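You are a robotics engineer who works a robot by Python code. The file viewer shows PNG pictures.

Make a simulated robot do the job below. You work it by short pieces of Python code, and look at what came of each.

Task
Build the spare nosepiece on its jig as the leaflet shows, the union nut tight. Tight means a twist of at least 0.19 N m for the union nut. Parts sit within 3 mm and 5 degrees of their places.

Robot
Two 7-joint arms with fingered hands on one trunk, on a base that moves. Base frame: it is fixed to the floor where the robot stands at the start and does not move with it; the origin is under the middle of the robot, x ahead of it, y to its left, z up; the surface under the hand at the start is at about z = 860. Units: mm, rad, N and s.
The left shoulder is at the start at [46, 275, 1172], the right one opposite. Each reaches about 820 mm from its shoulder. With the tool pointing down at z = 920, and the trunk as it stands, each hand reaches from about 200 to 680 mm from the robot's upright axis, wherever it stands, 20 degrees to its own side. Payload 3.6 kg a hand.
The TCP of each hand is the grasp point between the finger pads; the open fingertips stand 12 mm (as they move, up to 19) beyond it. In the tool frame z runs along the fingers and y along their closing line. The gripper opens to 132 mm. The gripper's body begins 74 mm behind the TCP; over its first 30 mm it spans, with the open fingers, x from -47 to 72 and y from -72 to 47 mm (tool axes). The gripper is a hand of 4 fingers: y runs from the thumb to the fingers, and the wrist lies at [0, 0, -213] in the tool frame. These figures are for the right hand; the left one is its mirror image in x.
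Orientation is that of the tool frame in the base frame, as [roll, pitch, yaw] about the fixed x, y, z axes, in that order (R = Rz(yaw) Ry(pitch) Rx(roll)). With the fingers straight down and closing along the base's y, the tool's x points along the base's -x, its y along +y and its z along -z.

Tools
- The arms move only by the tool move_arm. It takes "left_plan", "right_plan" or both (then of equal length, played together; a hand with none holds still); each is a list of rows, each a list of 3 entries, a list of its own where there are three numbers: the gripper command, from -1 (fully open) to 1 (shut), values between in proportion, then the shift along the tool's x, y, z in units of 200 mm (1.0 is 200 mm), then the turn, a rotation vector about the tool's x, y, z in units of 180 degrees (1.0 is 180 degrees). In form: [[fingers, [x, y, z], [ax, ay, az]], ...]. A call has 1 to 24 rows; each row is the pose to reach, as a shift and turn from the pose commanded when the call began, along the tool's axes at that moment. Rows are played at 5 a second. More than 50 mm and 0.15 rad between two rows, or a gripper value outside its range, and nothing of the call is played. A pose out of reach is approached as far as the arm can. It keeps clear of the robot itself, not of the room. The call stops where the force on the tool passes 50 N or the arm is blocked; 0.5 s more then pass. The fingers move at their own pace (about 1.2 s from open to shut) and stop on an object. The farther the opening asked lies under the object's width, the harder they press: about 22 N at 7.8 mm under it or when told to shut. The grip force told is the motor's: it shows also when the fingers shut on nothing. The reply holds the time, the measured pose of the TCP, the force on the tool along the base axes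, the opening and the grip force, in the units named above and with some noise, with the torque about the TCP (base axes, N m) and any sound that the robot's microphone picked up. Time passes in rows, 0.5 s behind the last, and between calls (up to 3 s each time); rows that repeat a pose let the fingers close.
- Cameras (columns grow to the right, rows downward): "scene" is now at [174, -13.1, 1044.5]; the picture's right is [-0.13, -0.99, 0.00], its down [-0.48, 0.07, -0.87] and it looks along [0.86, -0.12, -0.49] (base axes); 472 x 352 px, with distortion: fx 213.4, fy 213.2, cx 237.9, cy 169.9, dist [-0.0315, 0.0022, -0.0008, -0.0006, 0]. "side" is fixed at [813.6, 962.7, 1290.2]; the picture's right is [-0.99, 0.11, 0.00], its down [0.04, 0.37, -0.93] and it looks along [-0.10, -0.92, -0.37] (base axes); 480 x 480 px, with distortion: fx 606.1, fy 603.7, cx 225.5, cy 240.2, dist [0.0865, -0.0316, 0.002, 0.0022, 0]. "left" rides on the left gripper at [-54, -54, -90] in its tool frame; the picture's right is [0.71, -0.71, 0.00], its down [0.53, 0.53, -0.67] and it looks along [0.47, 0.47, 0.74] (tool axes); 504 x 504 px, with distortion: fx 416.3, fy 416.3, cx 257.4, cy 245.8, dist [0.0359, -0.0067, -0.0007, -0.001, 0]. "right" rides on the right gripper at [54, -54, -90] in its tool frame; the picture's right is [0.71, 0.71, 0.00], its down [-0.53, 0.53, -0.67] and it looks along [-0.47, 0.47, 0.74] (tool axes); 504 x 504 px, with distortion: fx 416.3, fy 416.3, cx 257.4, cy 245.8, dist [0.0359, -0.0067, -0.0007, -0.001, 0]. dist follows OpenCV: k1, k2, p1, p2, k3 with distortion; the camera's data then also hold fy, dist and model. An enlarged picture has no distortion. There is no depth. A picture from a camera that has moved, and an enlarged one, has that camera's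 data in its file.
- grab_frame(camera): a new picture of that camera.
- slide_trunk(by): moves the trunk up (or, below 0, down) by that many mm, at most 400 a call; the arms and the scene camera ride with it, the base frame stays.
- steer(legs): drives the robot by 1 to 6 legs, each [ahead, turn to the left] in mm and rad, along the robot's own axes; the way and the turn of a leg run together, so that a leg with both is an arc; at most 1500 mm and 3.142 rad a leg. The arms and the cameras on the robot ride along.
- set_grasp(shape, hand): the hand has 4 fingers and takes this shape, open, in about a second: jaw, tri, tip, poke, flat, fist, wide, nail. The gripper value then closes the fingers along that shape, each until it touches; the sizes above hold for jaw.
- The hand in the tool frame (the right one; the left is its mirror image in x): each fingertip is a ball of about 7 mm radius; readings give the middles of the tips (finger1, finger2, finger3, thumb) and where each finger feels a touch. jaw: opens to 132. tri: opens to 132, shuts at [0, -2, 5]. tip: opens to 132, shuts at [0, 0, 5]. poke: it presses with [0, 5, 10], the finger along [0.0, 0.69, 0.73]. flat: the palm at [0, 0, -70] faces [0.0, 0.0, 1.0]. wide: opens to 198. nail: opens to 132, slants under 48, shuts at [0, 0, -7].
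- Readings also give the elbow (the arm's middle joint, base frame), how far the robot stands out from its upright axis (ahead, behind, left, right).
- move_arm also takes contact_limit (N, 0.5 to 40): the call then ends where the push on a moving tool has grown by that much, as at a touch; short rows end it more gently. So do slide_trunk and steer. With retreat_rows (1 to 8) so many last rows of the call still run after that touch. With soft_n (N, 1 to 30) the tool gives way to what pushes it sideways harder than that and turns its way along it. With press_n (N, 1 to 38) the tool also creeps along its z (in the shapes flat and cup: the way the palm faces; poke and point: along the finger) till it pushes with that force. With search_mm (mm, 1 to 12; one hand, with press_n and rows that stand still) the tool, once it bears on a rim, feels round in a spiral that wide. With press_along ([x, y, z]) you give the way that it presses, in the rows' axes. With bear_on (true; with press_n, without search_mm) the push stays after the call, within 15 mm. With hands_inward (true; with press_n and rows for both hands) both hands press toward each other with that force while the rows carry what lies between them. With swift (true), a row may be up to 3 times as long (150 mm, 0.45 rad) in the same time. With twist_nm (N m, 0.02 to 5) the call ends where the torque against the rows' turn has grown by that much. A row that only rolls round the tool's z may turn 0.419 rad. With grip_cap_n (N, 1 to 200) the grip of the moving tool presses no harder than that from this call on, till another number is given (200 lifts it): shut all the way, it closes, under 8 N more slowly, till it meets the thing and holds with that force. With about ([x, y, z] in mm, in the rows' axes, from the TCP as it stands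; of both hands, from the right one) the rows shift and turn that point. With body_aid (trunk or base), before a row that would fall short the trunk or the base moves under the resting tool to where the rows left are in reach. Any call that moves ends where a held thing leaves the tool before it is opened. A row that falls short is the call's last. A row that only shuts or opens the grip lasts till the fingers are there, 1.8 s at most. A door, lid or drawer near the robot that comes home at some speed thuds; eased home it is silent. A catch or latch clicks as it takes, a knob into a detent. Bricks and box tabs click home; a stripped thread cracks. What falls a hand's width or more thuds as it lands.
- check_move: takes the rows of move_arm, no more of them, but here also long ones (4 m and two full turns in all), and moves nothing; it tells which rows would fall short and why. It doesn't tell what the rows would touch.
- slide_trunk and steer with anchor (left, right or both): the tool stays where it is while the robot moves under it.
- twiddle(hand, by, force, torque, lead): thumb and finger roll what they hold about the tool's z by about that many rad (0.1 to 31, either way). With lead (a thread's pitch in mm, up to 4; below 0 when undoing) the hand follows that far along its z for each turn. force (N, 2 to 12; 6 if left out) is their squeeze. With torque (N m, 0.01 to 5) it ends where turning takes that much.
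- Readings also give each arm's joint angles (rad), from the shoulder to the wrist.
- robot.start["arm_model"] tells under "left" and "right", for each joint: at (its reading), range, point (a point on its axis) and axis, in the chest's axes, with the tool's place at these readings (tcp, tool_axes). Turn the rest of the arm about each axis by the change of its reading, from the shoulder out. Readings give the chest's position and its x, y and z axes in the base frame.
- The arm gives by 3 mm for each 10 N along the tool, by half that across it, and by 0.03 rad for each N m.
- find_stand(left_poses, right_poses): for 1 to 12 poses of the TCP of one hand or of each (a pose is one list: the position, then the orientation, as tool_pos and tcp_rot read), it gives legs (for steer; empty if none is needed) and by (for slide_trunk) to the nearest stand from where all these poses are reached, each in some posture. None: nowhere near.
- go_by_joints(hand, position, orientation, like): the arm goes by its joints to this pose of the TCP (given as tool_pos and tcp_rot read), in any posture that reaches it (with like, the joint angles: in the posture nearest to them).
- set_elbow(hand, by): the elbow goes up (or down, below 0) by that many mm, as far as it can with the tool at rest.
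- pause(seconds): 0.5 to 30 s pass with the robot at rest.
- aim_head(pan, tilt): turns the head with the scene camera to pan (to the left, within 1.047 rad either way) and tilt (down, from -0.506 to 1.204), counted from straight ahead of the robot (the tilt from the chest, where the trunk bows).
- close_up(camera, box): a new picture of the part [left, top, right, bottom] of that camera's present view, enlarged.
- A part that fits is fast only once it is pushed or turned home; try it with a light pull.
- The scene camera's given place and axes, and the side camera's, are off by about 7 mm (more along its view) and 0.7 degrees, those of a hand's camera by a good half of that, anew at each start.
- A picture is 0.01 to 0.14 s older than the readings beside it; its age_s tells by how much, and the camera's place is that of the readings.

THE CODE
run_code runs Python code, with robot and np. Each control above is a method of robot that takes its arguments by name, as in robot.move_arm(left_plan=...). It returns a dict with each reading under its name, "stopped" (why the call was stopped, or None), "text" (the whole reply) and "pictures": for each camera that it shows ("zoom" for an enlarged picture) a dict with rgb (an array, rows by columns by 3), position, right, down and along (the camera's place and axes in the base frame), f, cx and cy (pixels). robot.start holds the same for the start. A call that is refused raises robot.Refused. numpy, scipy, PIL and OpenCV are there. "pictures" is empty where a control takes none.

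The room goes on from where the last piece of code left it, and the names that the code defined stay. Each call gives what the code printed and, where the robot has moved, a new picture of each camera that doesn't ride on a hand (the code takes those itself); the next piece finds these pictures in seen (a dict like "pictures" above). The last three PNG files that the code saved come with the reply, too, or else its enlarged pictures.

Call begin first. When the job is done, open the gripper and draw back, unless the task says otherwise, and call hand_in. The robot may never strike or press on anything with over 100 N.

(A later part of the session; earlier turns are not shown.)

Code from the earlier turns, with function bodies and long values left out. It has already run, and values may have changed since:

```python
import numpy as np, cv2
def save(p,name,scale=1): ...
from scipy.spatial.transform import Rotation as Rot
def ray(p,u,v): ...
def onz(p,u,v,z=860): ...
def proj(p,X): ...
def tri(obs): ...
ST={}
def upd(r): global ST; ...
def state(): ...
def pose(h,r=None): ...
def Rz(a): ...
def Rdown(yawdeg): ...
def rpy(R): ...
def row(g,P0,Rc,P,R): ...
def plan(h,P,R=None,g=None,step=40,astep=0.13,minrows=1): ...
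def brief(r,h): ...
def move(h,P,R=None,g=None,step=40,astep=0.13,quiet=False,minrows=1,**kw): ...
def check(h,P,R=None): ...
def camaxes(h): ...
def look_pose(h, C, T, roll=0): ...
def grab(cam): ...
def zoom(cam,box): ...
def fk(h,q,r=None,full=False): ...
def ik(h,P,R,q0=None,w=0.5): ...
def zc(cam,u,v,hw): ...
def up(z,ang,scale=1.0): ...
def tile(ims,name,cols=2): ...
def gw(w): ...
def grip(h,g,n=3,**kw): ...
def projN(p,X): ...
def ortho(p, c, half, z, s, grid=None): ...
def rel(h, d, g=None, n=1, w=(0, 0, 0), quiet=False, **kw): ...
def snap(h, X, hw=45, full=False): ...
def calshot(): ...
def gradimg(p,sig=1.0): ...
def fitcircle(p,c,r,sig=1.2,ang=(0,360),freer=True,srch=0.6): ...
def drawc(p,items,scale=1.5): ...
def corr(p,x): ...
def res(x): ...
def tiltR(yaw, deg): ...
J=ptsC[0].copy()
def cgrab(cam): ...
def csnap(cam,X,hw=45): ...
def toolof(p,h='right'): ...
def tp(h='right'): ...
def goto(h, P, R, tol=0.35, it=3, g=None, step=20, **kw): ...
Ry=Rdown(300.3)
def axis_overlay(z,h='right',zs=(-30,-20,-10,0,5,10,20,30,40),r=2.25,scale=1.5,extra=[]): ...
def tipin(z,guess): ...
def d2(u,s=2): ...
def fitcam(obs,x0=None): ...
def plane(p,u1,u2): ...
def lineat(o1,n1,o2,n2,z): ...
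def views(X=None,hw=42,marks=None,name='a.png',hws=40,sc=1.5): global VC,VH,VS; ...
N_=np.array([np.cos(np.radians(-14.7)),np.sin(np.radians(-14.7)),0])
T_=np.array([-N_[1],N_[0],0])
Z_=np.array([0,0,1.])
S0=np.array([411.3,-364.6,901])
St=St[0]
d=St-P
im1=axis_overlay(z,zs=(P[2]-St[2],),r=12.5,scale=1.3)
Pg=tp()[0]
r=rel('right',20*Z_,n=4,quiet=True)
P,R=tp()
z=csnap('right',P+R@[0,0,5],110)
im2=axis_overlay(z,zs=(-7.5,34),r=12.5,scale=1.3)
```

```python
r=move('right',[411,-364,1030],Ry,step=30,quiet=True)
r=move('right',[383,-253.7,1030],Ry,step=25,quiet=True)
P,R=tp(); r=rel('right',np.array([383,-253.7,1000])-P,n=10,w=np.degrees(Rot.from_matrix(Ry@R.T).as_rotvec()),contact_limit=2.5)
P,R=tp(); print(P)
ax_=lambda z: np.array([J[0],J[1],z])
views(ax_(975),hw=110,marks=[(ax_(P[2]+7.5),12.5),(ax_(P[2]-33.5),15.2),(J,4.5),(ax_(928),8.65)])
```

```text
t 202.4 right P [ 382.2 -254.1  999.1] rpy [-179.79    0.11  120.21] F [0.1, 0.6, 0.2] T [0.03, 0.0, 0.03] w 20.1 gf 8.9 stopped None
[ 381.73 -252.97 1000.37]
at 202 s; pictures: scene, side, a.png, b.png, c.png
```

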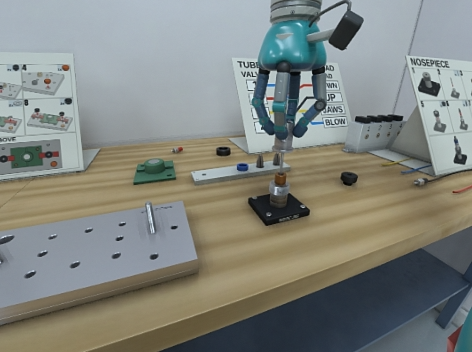

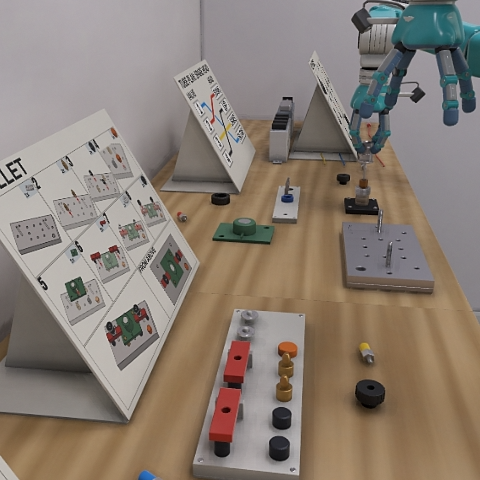

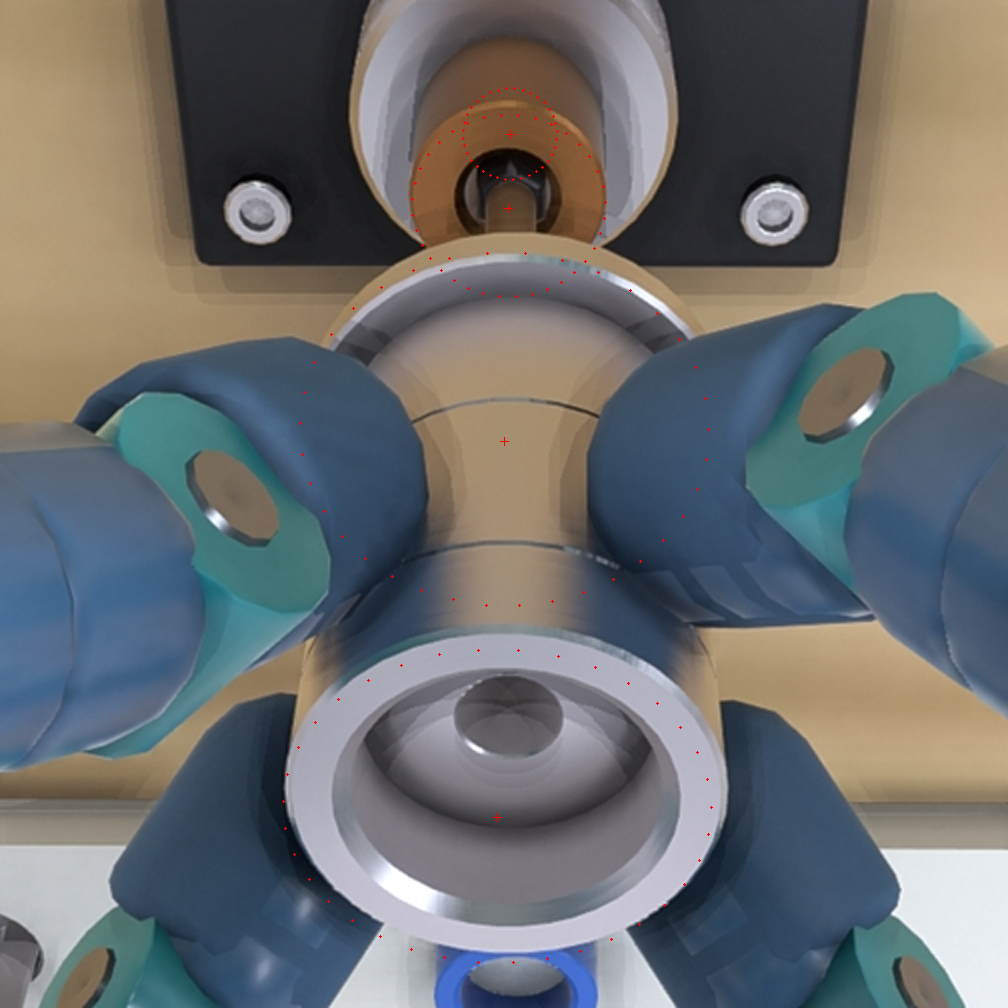

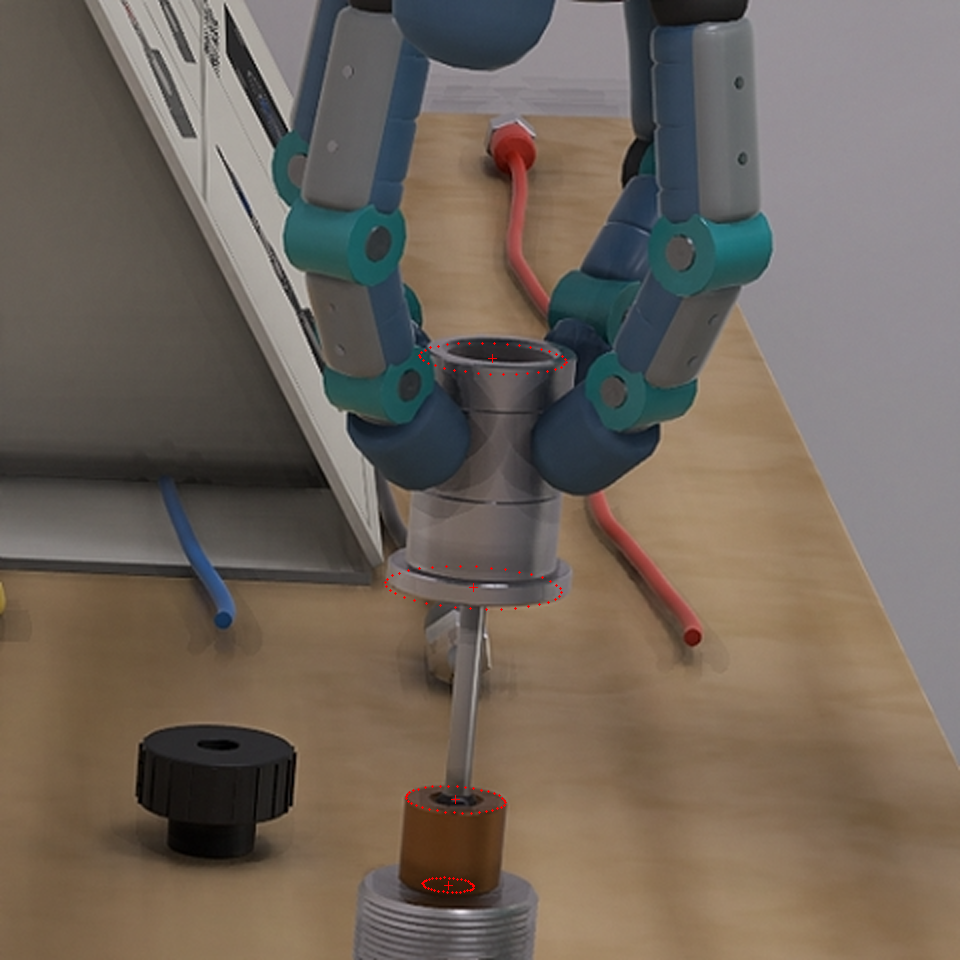

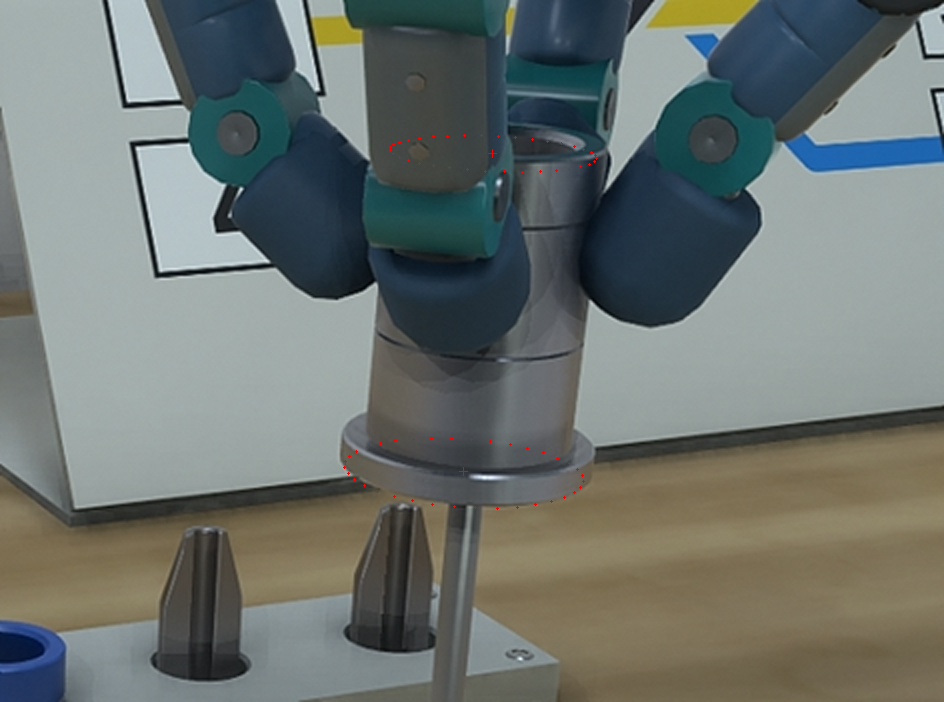

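```python
r=rel('right',1.1*N_-0.4*T_-2*Z_,n=2,quiet=True)
r=rel('right',-34*Z_,n=20,contact_limit=2.5)
P,R=tp(); print(P)
views(ax_(935),hw=110,marks=[(ax_(P[2]+7.5),12.5),(ax_(P[2]-33.5),15.2),(J,15),(ax_(928),8.65)])
```

```text
t 207.5 right P [ 382.8 -253.9  963.5] rpy [-179.91    0.23  120.21] F [-0.1, 0.3, -0.1] T [0.0, 0.01, 0.01] w 20.0 gf 8.9 stopped None
[ 383.58 -253.06  965.32]
at 208 s; pictures: scene, side, a.png, b.png, c.png
```

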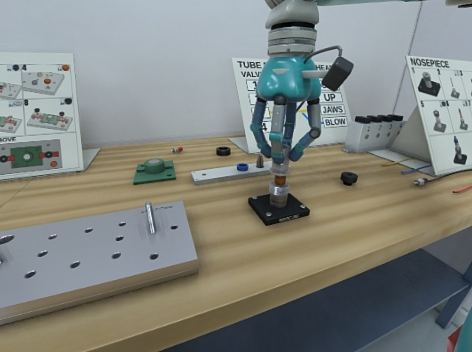

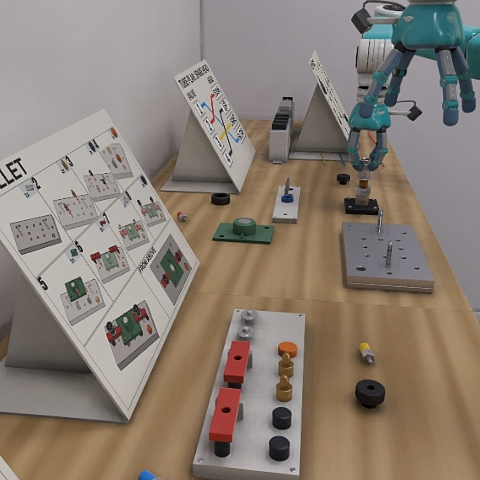

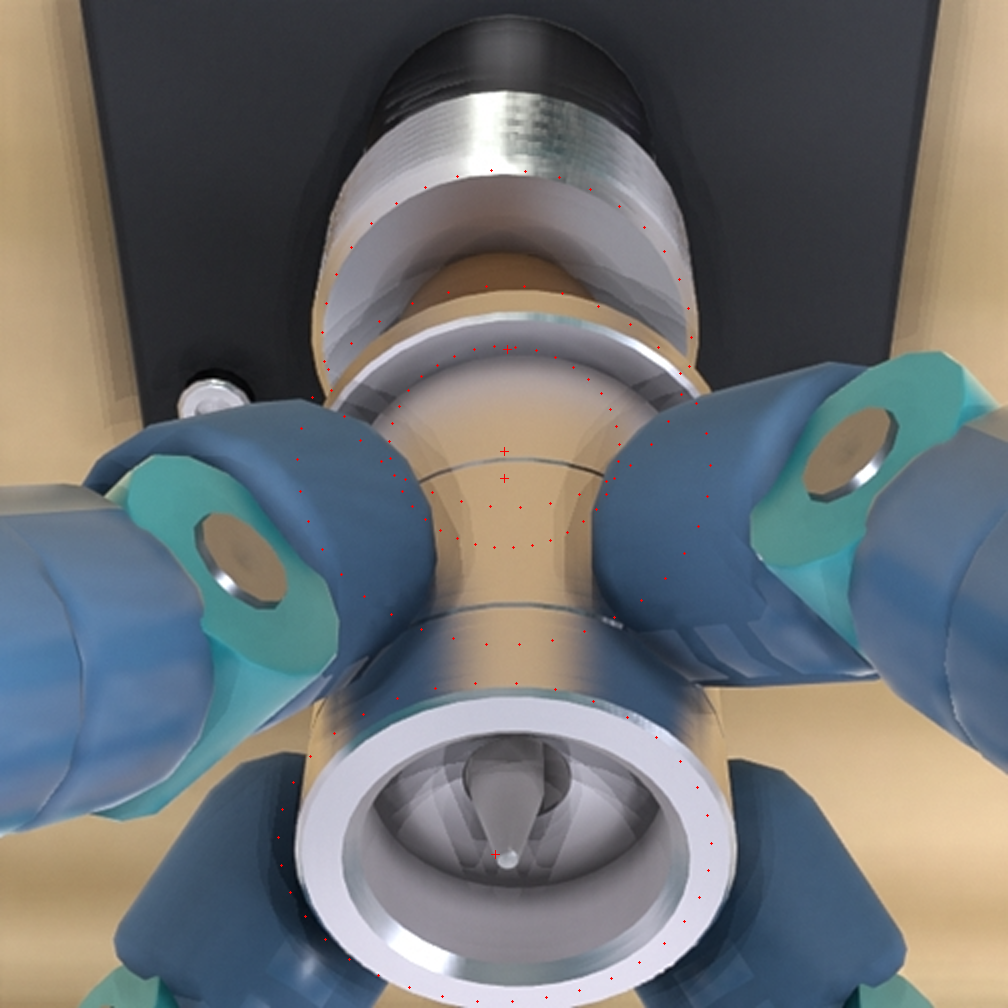

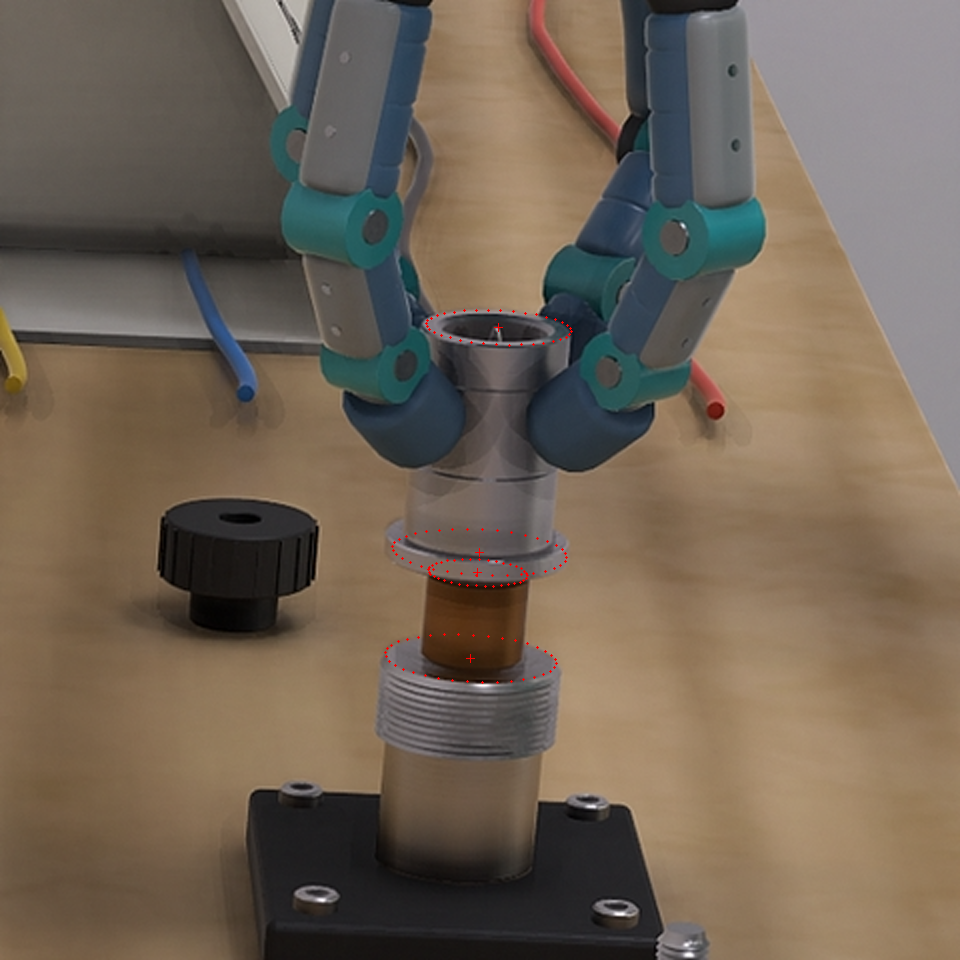

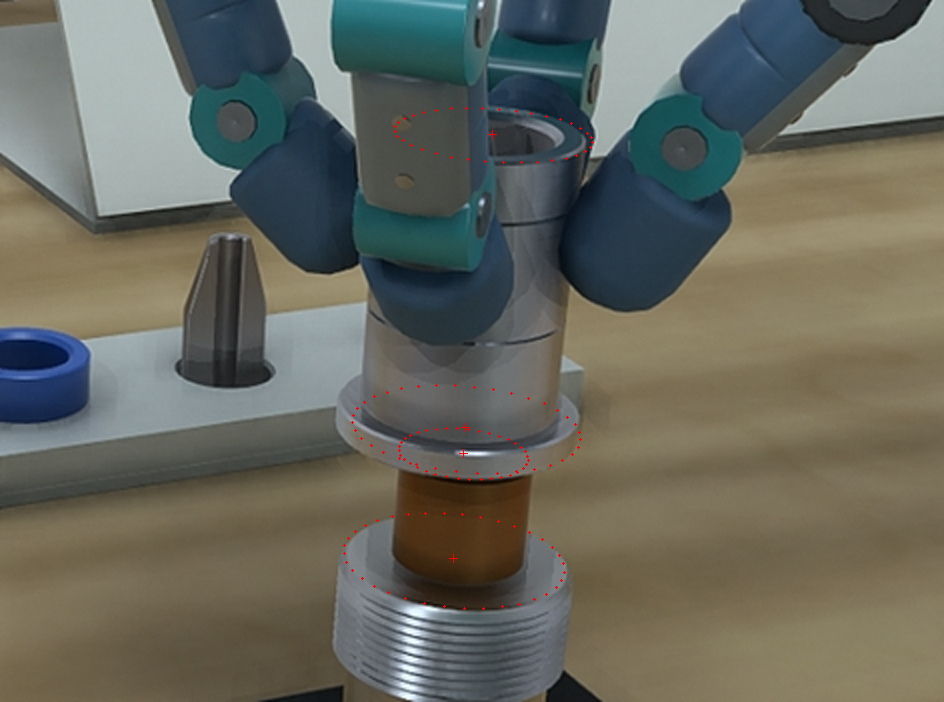

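```python
r=rel('right',-0.6*T_-0.25*N_-1*Z_,n=1,quiet=True)
r=rel('right',-23*Z_,n=22,contact_limit=3)
r=state(); P,R=tp(); print(r['right_mean force'],P)
views(ax_(925),hw=110,marks=[])
```

```text
t 212.5 right P [ 382.1 -253.3  944.7] rpy [179.91   0.23 120.26] F [0.2, 0.1, 2.2] T [0.02, -0.03, 0.0] w 20.7 gf 8.5 stopped stopped in row 21 (right hand): the force on the tool changed by as much as was asked; the commanded pose now lies on the row's line, as far along as the tool got
[-0.59, 0.78, 1.47] [ 383.13 -253.2   945.32]
at 213 s; pictures: scene, side, a.png, b.png, c.png
```

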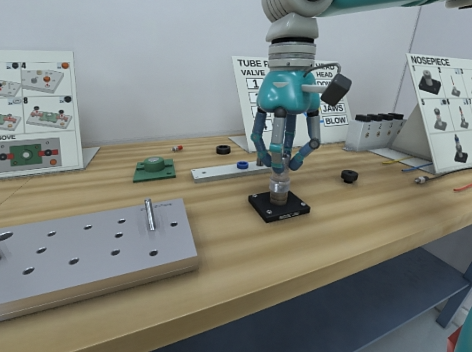

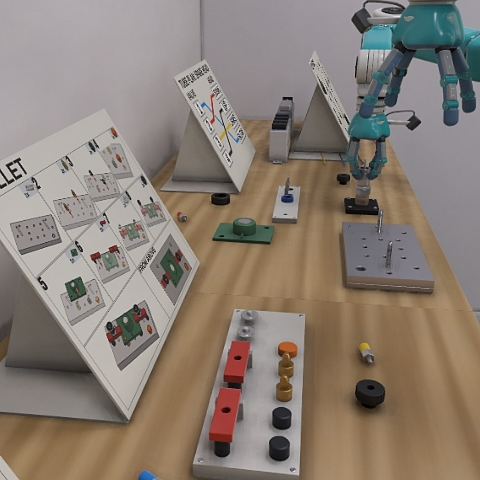

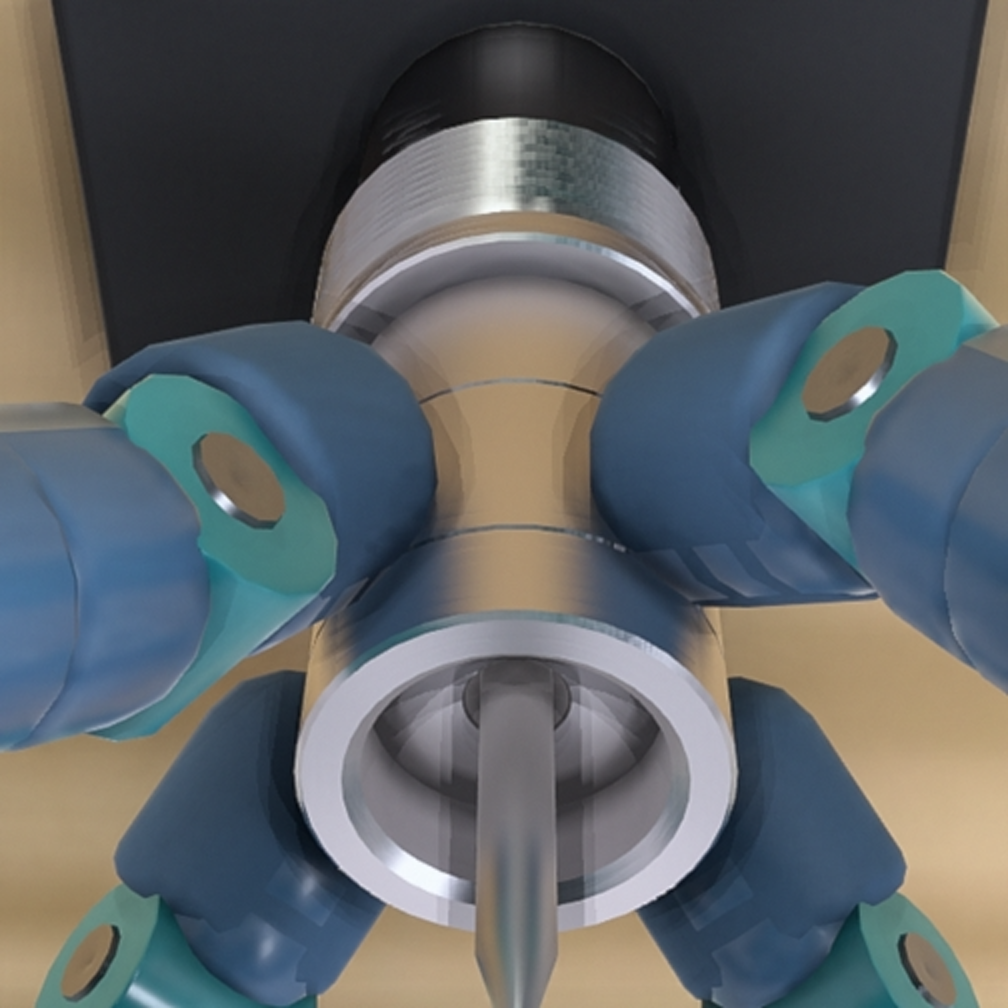

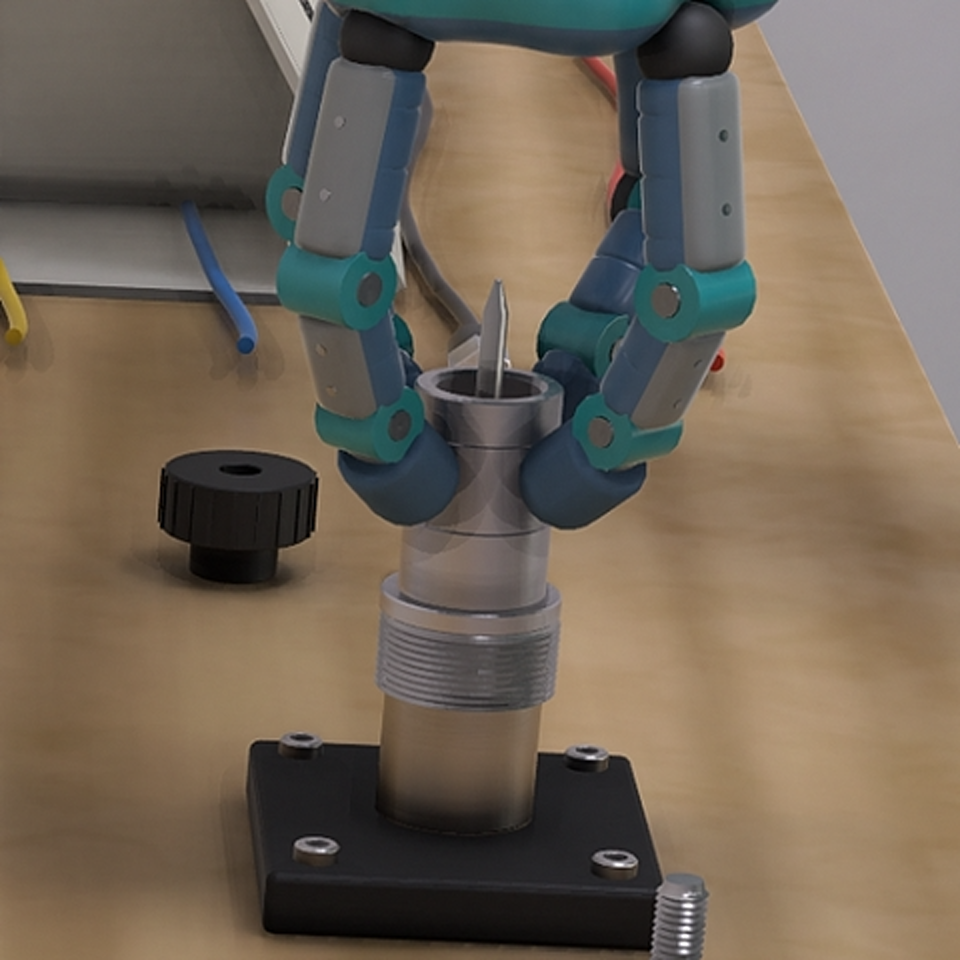

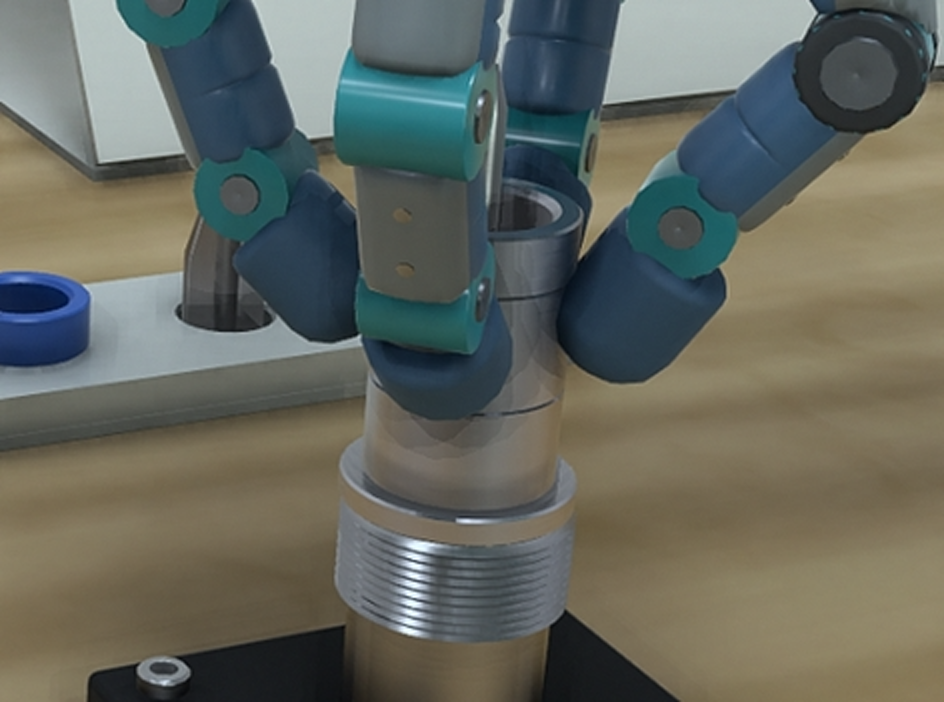

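```python
r=grip('right',gw(46))
r=rel('right',70*Z_,n=6,quiet=True)
Rn=Rdown(210.3)
print(ik('right',np.array([685,-330,875]),Rn,w=2),ik('right',np.array([685,-330,960]),Rn,w=2))
r=move('right',[560,-280,1010],Rn,g=gw(64),step=30,quiet=True)
r=move('right',[683,-326,960],Rn,step=25)
print(r['right_joint angles'])
save(cgrab('right'),'d.png',1.5)
N0=np.array([683,-326,877])
VH=csnap('right',N0,70); VS=csnap('side',N0,40)
save(VH,'a.png',2); save(VS,'b.png',2)
```

```text
t 214.8 right P [ 383.2 -254.   943.7] rpy [-179.97    0.23  120.26] F [0.1, -0.5, 0.2] T [0.02, 0.0, 0.01] w 44.6 gf 0.1 stopped None
(array([ 1.34,  0.74, -1.35,  0.46, -1.47,  1.42, -2.  ]), np.float64(0.2427911329971159)) (array([ 1.47,  0.84, -1.34,  0.56, -1.47,  1.55, -1.95]), np.float64(0.1664307674137402))
t 221.6 right P [ 682.3 -324.8  960.3] rpy [-179.85    0.17   30.31] F [0.2, 0.9, -0.1] T [0.0, -0.03, 0.01] w 63.1 gf 0.1 stopped None
[1.477, 0.86, -1.353, 0.621, -1.454, 1.559, -1.911]
at 222 s; pictures: scene, side, d.png, a.png, b.png
```

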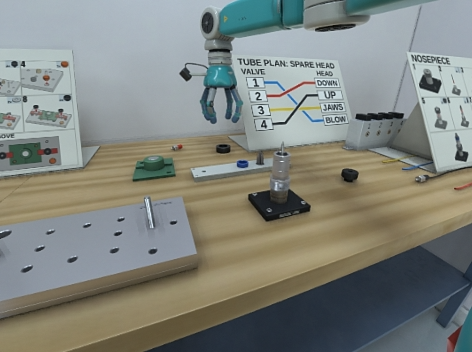

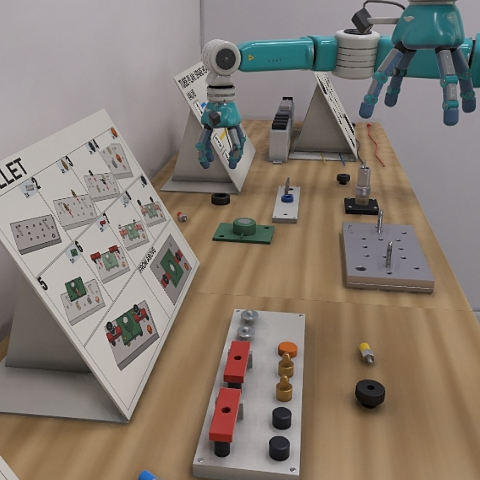

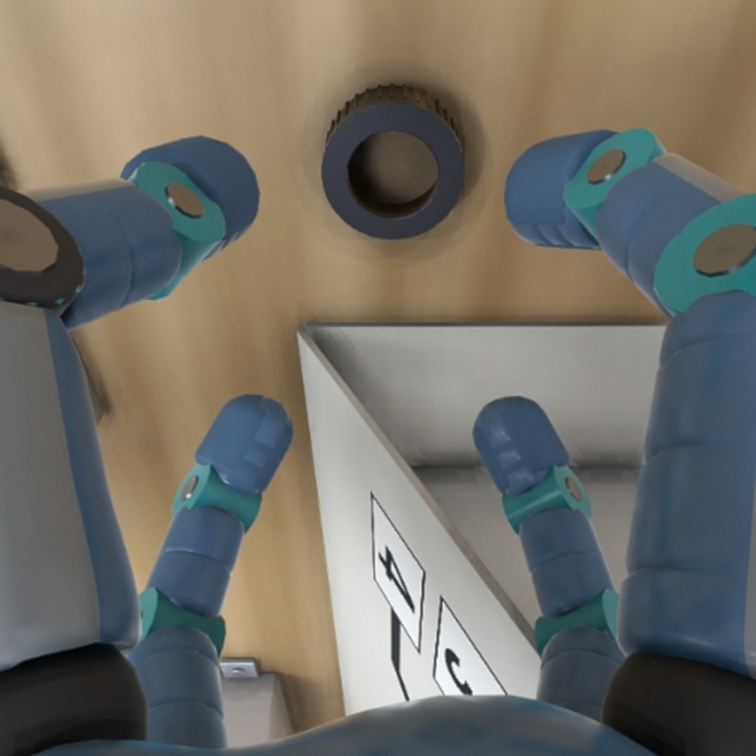

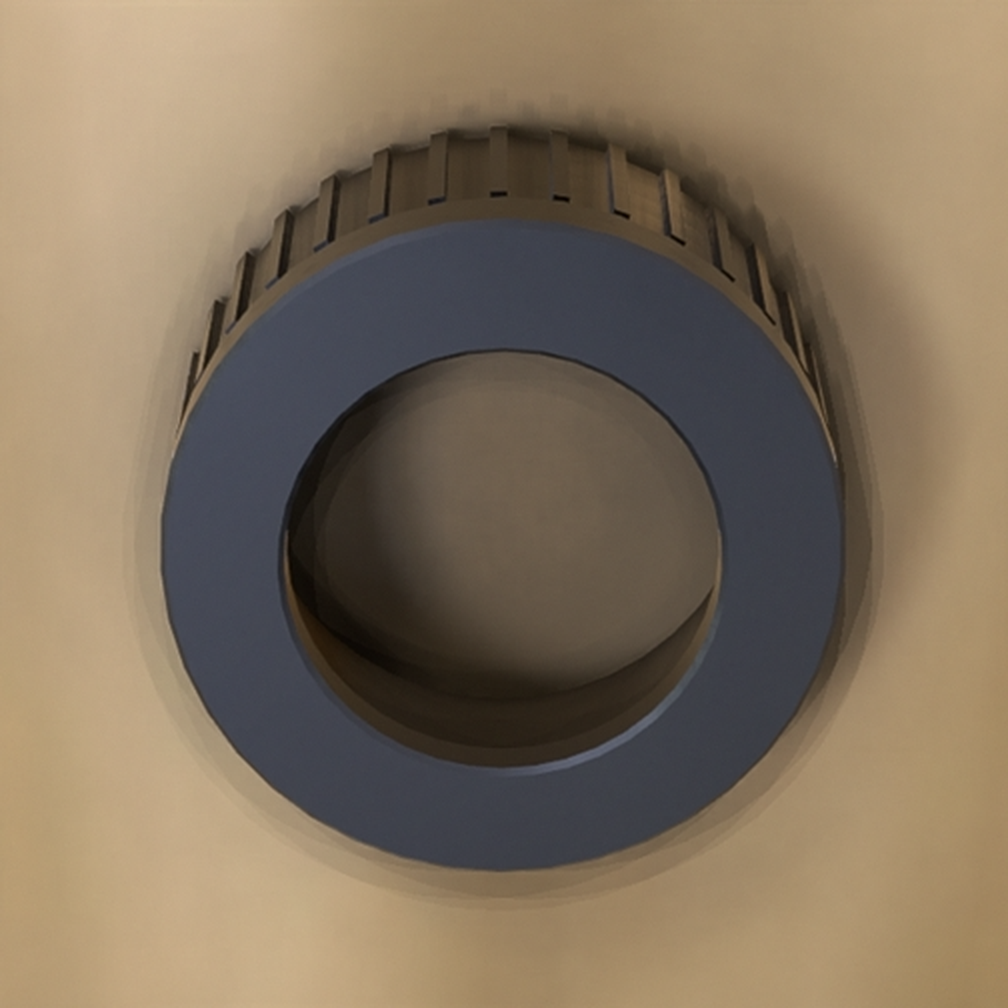

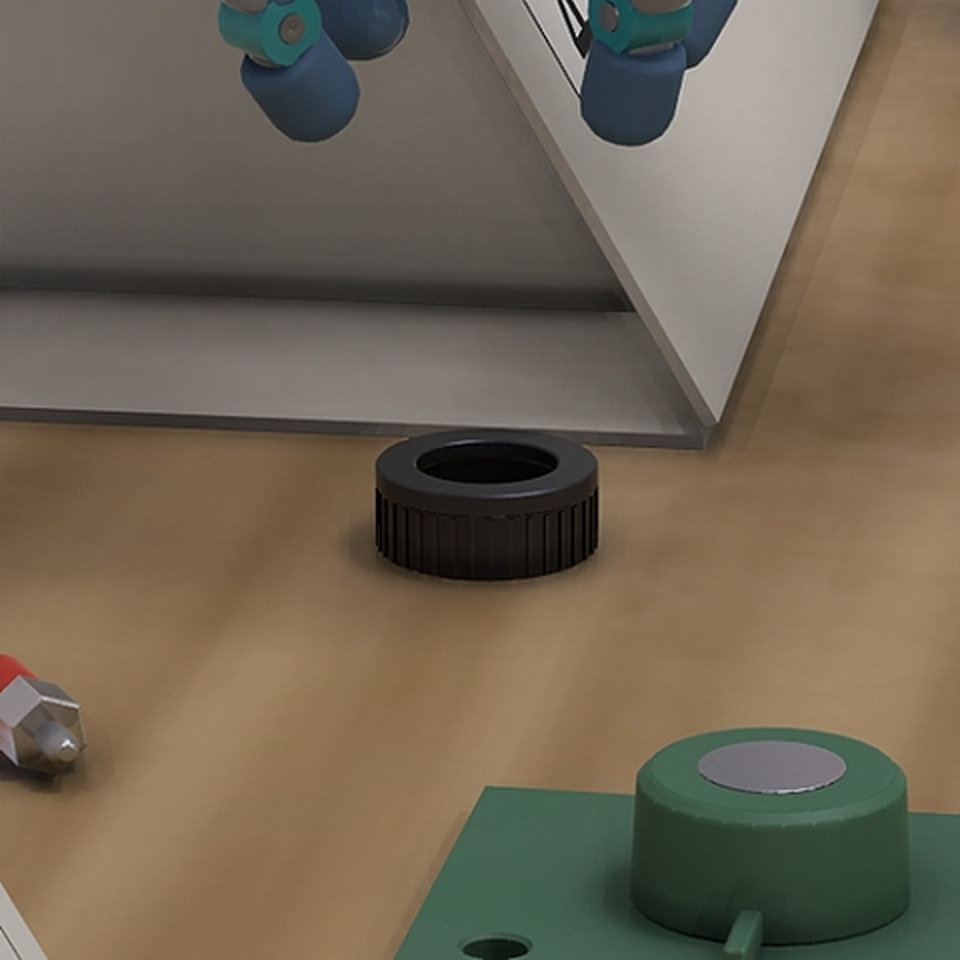

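```python
Nt=tri([(VH,*d2((502,566))),(VS,*d2((487,461)))]);print(Nt); Nt=Nt[0]
print('leaflet corner',onz(cgrab('right'),299/1.5,333/1.5,866))
P,R=tp(); d=Nt-P; print(d)
r=rel('right',[d[0],d[1],-55],g=gw(58),n=5,quiet=True,contact_limit=5)
z=csnap('right',Nt,100); P,R=tp(); cc,rr,_=fitcircle(z,Nt,13,srch=1.5); print(cc,rr,cc-P)
d=cc-P
r=rel('right',[d[0],d[1],880-P[2]],n=5,contact_limit=4)
z=csnap('right',Nt,130); P,R=tp(); cc,rr,_=fitcircle(z,Nt,13,srch=1.5); print(cc,rr,P,cc-P,ST['right_joint angles'])
save(axis_overlay(z,zs=(P[2]-Nt[2],),r=20,extra=[(cc,rr,(0,255,0))]),'a.png')
save(csnap('side',Nt,40),'b.png',1.5)
```

```text
(array([ 682.39, -328.35,  880.7 ]), [0.07, 0.07])
leaflet corner [ 631.22 -387.29  866.  ]
[  0.94  -4.15 -81.64]
[ 683.12 -329.08  880.7 ] 12.952658151629162 [ -1.41   0.32 -25.97]
t 225.6 right P [ 682.7 -327.7  878. ] rpy [-179.85    0.11   30.31] F [-0.2, 0.7, -0.5] T [0.0, 0.01, -0.03] w 57.7 gf 0.2 stopped None
[ 682.59 -328.71  880.7 ] 12.934395910567844 [ 682.02 -329.06  880.45] [0.58 0.34 0.25] [1.353, 0.791, -1.358, 0.552, -1.463, 1.426, -1.948]
at 226 s; pictures: scene, side, a.png, b.png
```

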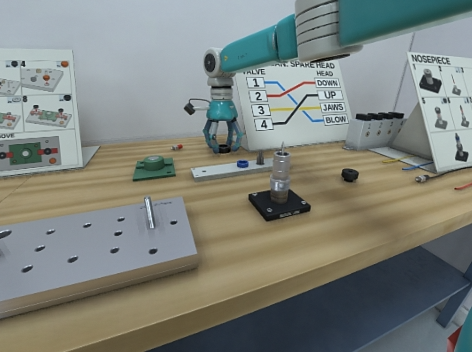

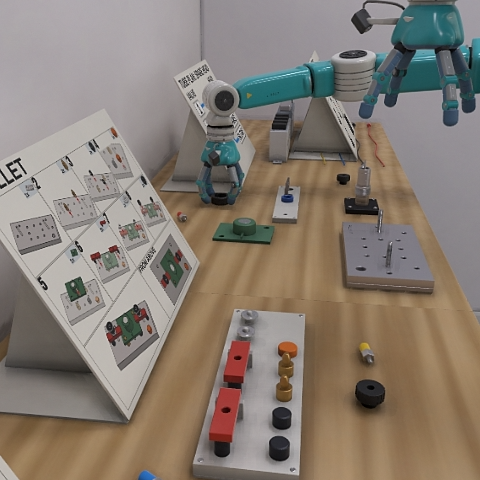

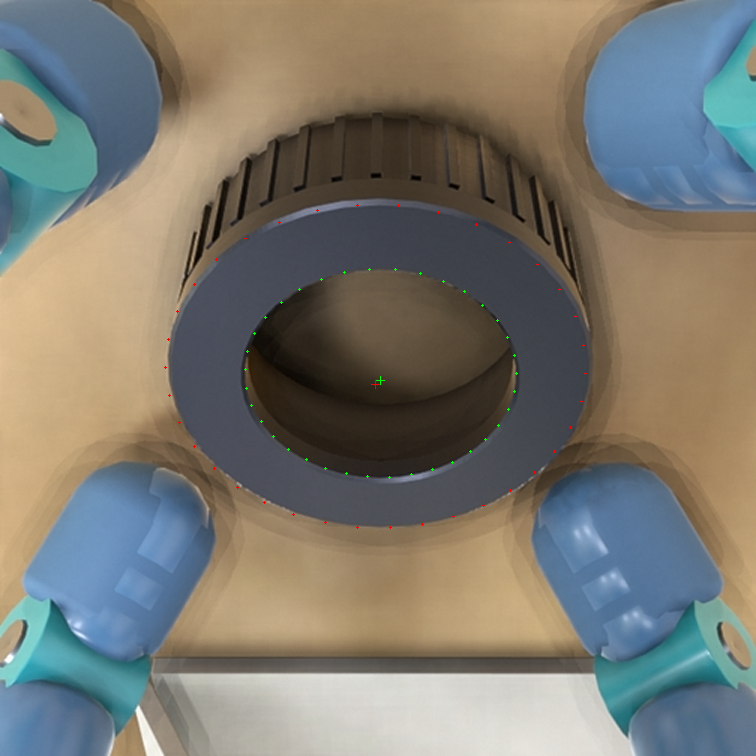

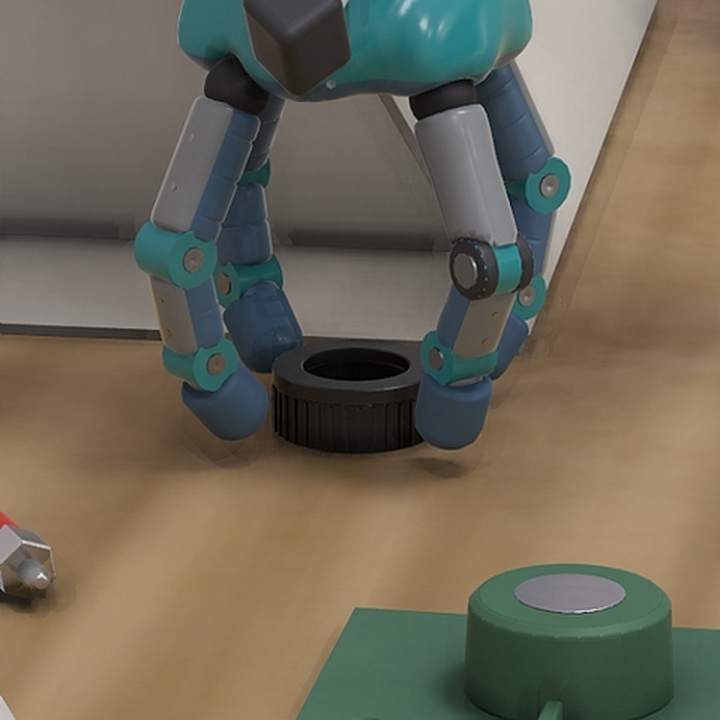

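```python
r=rel('right',[0.3,0.2,-2.5],n=3,contact_limit=3)
r=grip('right',1,grip_cap_n=12); print(r.get('right_touch'),r['right_fingertips'],r['right_mean force'])
print(tp()[0])
r=rel('right',25*Z_+5*T_-5*N_,n=5,quiet=True)
P,R=tp(); z=csnap('right',P,130); save(axis_overlay(z,zs=(-2,14),r=20),'a.png'); save(csnap('side',P,40),'b.png',1.5); print(ST['right_grip_width'])
```

```text
t 226.5 right P [ 683.5 -329.   876.1] rpy [-179.85    0.11   30.31] F [0.5, 0.4, -0.2] T [-0.01, -0.05, 0.01] w 57.7 gf 0.1 stopped None
t 228.2 right P [ 683.5 -329.1  876. ] rpy [-179.85    0.11   30.31] F [0.3, 0.6, -0.6] T [0.04, 0.01, 0.01] w 36.3 gf 8.7 stopped None
[[19.2, -1.5, 4.9], [1.5, 22.1, 4.9], [-21.8, 1.1, 5.3], [-0.9, -19.1, 5.3]] [[24.1, 0.0, 5.5], [-0.1, 27.6, 5.4], [-26.0, 0.0, 5.3], [0.2, -22.7, 4.1]] [-0.13, 0.21, 0.01]
[ 683.27 -328.47  877.7 ]
36.3
at 230 s; pictures: scene, side, a.png, b.png
```

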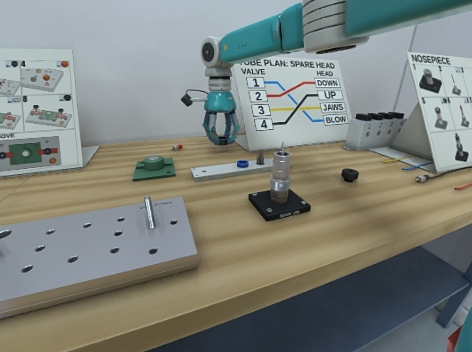

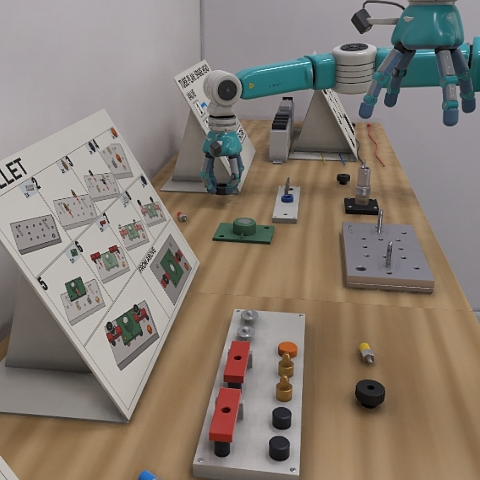

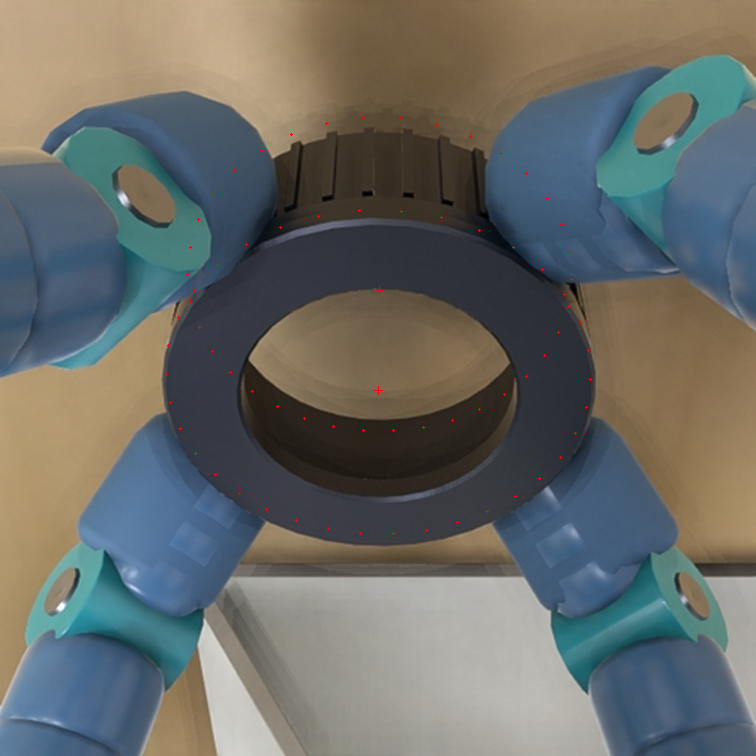

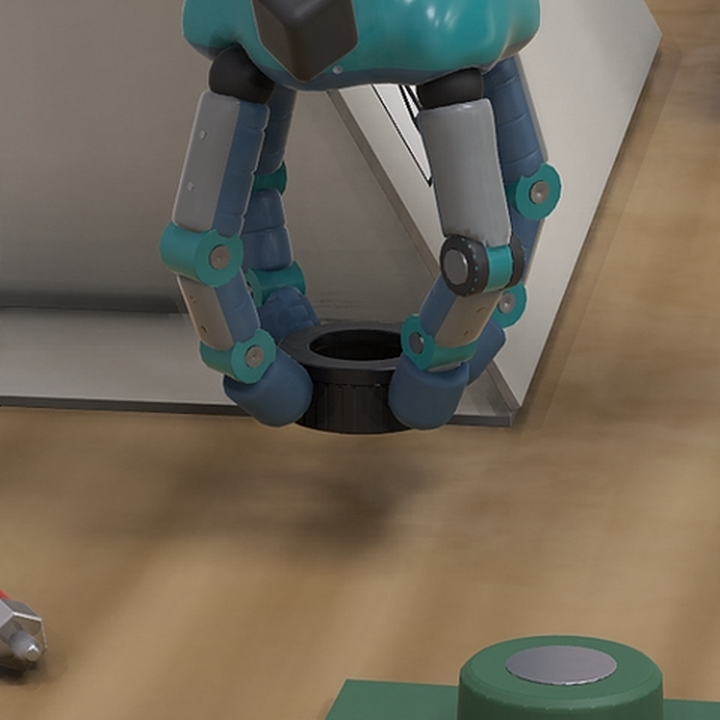

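```python
r=move('right',[660,-305,960],Rn,step=25,quiet=True)
r=move('right',[560,-280,1012],Rn,step=30,quiet=True)
r=move('right',[383,-253.7,1012],Ry,step=25,quiet=True)
P,R=tp(); r=rel('right',np.array([382.5,-253.5,972])-P,n=10,w=np.degrees(Rot.from_matrix(Ry@R.T).as_rotvec()),contact_limit=2.5)
P,R=tp(); print(P,r['right_joint angles'],r['right_fingertips'])
views(ax_(960),hw=130,marks=[(ax_(P[2]+2),20),(ax_(P[2]+2),13),(ax_(P[2]-13.5),20),(ax_(953.5),12.5,(0,255,0))])
```

```text
t 237.4 right P [ 382.6 -253.8  969.7] rpy [179.91   0.11 120.32] F [0.1, -0.3, -0.8] T [-0.01, 0.03, 0.01] w 36.3 gf 12.5 stopped None
[ 384.21 -253.29  972.56] [1.307, 1.552, -1.206, 2.349, -1.436, 1.431, -2.45] [[22.3, -0.7, 4.1], [-0.2, 26.0, 4.7], [-24.7, 0.9, 4.4], [0.2, -22.7, 4.1]]
at 237 s; pictures: scene, side, a.png, b.png, c.png
```

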